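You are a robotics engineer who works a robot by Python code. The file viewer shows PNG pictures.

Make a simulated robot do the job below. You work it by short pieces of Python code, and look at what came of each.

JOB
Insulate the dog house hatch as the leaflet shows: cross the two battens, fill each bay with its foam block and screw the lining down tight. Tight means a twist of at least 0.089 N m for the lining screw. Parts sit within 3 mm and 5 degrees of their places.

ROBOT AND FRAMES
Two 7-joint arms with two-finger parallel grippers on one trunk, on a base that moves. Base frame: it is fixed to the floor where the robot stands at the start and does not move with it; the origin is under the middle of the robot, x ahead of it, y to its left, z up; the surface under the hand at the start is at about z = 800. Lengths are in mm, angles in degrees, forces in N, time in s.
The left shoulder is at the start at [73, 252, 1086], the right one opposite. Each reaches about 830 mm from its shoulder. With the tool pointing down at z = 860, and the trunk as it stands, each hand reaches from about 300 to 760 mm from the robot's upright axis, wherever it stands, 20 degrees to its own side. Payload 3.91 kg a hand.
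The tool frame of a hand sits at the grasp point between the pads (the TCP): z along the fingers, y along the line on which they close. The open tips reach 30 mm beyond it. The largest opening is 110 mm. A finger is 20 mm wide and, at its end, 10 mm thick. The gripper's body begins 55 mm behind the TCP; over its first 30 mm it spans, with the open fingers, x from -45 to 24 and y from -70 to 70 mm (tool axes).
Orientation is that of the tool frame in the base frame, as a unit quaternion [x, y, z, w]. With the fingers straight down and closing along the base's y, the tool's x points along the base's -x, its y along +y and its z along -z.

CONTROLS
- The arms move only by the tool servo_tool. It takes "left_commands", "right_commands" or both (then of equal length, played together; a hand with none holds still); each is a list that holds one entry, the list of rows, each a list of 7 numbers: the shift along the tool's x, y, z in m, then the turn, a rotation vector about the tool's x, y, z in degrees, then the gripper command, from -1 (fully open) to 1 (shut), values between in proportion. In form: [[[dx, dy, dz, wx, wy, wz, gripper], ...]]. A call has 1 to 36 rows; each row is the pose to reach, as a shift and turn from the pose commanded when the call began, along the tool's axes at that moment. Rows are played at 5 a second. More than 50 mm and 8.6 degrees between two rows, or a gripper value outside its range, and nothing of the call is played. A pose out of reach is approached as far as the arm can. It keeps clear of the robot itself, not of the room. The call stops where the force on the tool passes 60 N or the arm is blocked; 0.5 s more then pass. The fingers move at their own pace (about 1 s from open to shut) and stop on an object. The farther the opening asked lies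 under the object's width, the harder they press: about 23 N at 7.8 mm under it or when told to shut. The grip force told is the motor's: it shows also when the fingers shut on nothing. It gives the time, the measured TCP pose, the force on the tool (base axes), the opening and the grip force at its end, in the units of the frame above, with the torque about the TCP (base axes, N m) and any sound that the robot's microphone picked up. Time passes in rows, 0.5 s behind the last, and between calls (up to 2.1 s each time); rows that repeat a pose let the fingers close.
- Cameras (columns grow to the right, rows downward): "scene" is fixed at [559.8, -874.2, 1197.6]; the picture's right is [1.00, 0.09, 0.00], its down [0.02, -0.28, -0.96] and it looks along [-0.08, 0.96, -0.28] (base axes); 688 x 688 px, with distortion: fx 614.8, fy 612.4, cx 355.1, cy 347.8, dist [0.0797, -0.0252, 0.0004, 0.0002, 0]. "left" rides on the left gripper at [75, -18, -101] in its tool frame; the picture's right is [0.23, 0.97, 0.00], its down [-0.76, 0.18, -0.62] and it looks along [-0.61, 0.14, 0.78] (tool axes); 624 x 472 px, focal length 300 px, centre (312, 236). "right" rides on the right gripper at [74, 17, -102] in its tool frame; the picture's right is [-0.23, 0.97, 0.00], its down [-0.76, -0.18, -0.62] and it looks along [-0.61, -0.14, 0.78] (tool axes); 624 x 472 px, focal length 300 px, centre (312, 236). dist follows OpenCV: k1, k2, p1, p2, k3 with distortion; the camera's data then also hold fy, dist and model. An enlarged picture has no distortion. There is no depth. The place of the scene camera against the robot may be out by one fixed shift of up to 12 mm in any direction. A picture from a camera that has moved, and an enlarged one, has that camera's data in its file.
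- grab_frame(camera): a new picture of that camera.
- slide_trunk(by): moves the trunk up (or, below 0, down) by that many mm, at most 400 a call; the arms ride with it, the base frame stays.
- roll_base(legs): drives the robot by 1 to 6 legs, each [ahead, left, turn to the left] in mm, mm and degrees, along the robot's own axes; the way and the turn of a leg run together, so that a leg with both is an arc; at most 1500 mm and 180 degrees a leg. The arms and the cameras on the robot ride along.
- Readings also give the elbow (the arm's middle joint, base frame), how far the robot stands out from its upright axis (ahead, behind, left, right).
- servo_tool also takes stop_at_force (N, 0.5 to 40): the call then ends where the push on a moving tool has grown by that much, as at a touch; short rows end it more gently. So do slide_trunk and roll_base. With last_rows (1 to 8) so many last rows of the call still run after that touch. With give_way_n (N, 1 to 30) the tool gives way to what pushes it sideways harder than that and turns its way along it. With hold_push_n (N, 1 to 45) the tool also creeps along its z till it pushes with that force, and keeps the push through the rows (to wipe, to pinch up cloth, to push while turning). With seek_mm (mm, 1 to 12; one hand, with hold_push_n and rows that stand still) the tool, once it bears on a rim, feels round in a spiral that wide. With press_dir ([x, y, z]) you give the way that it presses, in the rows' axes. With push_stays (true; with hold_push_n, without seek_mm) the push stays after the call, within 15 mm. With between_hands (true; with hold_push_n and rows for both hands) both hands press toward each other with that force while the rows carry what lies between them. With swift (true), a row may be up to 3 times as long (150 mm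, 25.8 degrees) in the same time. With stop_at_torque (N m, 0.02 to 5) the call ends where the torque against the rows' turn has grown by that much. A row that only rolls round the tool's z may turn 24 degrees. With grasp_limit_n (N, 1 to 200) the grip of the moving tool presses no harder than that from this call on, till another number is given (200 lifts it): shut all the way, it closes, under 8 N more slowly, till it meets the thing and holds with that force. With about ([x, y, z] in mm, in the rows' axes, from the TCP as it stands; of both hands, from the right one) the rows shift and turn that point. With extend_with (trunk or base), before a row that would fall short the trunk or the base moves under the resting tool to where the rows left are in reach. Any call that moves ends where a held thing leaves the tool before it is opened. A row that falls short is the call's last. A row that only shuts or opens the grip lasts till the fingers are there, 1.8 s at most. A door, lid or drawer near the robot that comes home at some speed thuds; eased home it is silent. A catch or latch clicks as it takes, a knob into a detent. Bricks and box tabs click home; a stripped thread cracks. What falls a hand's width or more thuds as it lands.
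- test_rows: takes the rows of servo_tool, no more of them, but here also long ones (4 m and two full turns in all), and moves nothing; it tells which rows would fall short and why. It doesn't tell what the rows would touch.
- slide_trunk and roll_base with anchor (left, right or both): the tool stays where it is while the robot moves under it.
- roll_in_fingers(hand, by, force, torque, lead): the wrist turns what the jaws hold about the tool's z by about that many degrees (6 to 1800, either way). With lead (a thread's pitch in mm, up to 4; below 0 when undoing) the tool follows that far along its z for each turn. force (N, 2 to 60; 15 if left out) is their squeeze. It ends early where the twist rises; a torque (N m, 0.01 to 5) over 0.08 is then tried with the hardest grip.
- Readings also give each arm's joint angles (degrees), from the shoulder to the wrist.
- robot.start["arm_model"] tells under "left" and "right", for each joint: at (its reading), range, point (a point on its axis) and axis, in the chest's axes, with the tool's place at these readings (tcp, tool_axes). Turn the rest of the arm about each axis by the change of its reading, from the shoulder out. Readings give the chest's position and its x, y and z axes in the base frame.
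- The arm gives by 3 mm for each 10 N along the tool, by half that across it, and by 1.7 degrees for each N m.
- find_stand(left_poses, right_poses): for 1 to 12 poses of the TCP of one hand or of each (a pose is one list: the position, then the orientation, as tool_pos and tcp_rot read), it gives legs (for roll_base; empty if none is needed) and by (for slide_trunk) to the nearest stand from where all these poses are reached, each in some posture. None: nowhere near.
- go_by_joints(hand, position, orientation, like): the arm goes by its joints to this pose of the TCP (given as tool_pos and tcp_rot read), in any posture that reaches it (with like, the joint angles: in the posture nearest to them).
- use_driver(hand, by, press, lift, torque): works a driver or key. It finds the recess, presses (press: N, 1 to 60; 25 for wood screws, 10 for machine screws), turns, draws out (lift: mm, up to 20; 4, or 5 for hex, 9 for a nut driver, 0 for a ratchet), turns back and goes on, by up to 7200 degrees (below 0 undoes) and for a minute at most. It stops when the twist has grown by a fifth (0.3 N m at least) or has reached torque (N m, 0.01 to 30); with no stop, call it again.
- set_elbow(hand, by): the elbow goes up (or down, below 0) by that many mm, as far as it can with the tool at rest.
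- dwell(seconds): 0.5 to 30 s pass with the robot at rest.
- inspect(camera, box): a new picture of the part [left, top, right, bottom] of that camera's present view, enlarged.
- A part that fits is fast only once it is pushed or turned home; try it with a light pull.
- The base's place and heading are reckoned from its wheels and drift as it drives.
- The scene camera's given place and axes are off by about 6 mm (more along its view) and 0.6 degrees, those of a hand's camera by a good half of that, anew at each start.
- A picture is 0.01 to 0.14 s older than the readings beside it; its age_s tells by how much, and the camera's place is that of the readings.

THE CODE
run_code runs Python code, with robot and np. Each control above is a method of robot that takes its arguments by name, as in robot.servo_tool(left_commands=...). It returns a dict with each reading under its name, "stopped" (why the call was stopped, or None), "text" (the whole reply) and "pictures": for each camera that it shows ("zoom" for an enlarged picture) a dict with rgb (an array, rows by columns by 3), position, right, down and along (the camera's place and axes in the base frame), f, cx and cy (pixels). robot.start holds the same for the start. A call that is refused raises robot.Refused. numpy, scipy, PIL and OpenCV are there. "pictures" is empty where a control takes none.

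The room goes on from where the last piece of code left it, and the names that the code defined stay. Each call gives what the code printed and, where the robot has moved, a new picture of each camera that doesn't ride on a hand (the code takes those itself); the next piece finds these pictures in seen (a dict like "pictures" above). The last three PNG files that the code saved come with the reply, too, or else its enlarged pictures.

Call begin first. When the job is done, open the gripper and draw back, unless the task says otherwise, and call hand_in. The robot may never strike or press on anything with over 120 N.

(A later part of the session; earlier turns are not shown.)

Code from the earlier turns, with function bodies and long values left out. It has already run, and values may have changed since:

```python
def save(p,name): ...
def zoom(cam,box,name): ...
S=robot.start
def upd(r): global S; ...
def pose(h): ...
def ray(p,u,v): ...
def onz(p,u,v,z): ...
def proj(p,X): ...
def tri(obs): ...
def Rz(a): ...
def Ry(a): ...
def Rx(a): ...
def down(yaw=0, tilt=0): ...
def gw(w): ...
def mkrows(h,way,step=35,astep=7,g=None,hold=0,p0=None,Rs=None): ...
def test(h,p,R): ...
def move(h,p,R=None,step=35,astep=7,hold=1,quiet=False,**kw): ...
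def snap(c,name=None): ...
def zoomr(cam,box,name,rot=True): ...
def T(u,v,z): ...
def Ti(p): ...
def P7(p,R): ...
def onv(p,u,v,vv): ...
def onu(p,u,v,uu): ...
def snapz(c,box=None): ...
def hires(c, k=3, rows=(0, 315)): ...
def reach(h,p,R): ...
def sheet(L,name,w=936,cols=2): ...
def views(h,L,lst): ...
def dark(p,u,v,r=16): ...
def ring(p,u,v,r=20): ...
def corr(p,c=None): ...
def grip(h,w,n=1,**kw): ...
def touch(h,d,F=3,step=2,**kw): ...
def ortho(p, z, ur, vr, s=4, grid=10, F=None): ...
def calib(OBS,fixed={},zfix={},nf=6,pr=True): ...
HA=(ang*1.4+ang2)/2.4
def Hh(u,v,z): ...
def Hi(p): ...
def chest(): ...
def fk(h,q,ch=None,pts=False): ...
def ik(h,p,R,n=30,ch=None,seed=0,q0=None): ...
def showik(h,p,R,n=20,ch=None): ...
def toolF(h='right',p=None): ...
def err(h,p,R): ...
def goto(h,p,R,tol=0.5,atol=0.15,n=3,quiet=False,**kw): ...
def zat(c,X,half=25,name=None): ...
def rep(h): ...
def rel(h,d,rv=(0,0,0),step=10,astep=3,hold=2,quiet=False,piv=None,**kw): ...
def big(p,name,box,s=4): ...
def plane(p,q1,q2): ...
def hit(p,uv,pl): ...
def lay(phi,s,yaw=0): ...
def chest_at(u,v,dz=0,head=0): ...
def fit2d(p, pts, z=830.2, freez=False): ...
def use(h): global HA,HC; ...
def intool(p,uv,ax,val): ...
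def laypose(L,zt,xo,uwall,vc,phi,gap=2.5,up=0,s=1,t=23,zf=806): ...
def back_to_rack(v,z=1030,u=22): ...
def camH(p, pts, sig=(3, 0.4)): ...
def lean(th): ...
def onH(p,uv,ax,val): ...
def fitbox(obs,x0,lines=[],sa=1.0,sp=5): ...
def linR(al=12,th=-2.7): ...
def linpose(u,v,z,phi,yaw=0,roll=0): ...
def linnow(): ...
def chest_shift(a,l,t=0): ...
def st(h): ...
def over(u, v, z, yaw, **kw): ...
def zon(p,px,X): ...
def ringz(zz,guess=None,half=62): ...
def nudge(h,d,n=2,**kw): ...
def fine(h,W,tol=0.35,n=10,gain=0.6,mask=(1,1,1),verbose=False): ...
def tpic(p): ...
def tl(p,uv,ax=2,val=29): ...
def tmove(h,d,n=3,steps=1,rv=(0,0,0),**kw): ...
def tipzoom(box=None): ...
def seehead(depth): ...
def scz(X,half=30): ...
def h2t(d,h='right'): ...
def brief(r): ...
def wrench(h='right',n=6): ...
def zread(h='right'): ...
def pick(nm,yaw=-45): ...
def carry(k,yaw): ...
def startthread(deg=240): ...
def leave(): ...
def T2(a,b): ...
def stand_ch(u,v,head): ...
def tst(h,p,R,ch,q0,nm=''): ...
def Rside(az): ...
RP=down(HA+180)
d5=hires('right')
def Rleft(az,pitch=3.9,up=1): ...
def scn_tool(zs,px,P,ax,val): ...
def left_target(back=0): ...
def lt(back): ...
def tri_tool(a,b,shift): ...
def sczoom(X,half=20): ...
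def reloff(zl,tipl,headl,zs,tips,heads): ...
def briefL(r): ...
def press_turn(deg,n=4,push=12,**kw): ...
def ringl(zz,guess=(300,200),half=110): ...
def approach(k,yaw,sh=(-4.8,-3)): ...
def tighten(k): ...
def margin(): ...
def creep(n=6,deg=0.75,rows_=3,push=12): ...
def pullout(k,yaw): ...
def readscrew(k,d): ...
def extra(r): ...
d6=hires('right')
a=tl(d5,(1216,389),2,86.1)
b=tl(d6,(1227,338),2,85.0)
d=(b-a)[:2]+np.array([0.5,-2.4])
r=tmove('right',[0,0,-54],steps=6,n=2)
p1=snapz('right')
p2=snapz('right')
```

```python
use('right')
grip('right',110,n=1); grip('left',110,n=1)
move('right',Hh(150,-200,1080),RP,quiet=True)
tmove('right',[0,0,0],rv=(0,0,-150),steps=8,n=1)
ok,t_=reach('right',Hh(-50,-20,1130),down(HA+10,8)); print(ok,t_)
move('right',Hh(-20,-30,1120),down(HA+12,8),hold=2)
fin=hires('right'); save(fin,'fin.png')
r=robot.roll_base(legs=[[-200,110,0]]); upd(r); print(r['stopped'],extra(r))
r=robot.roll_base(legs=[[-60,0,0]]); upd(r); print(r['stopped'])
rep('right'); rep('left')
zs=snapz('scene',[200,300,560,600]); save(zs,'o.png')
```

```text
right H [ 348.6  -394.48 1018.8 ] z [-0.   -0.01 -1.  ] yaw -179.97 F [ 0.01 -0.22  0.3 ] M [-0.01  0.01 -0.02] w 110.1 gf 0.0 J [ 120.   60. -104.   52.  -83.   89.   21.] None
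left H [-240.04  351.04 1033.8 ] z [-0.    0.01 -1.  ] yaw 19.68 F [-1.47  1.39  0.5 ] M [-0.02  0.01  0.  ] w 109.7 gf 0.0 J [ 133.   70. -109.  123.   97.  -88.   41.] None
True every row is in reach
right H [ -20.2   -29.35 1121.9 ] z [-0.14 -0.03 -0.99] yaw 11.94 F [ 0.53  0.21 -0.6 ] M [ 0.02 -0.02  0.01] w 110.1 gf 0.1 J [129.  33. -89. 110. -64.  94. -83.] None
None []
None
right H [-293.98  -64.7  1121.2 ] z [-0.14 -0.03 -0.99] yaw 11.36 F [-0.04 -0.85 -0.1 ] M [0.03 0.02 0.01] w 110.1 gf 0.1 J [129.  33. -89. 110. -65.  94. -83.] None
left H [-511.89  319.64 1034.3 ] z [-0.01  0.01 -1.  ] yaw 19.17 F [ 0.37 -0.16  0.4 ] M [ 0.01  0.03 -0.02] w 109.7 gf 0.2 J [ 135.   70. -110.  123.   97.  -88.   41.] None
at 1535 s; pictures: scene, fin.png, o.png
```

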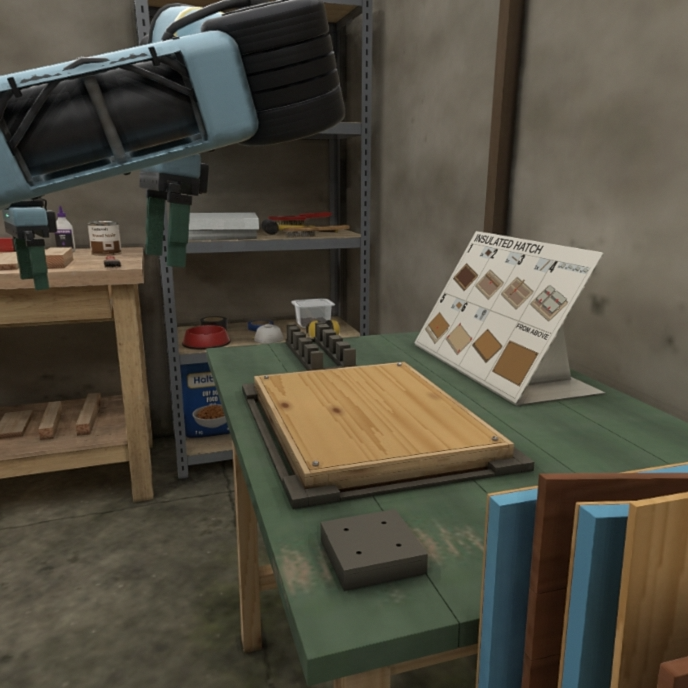

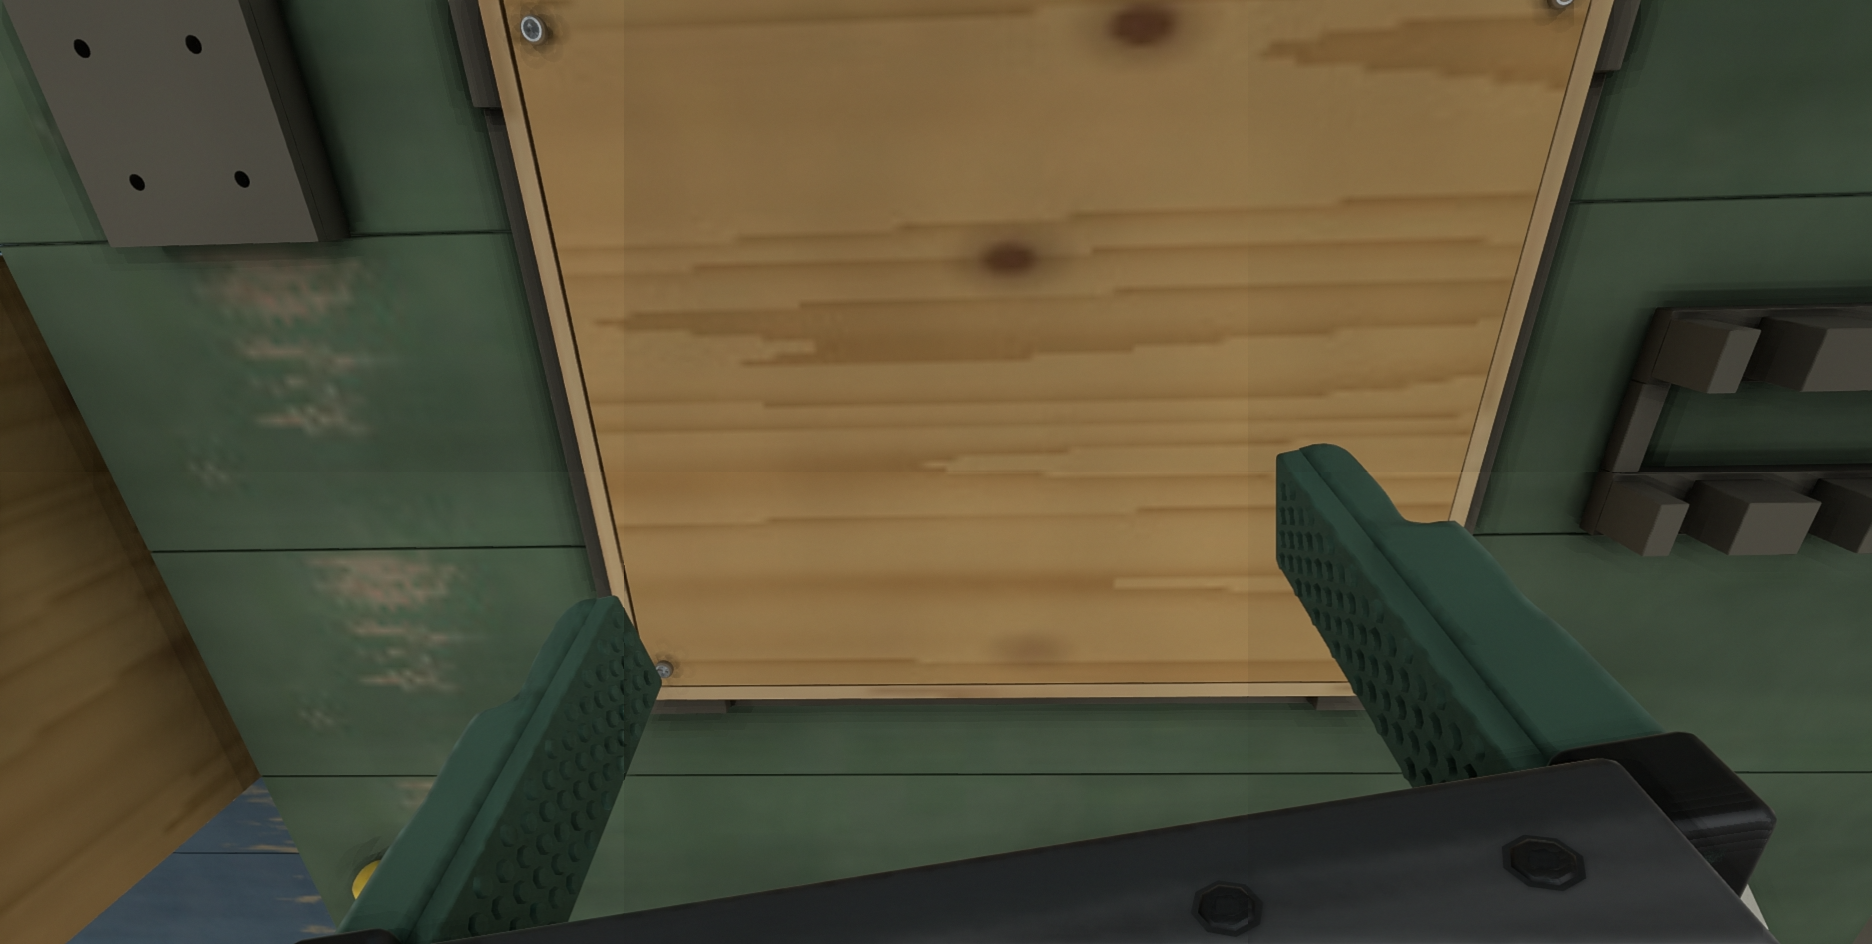

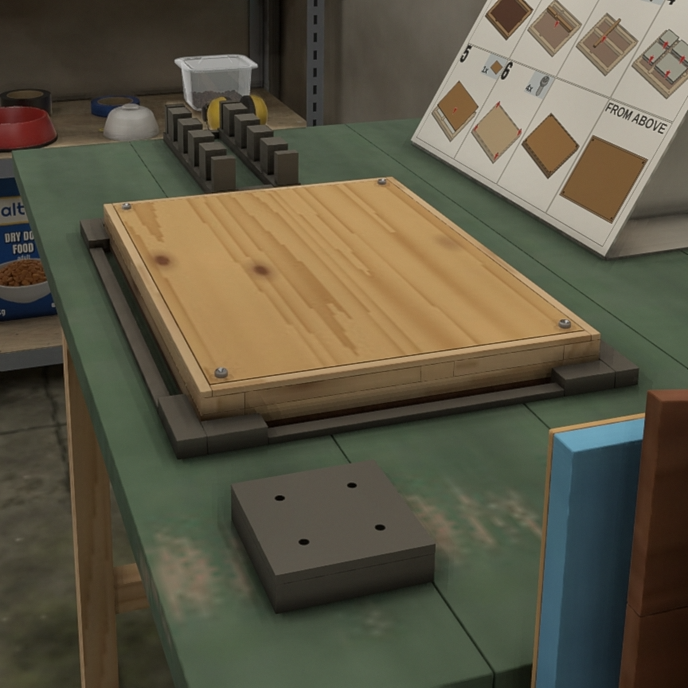

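Request:
hand_in()

```text
Handed in.
```

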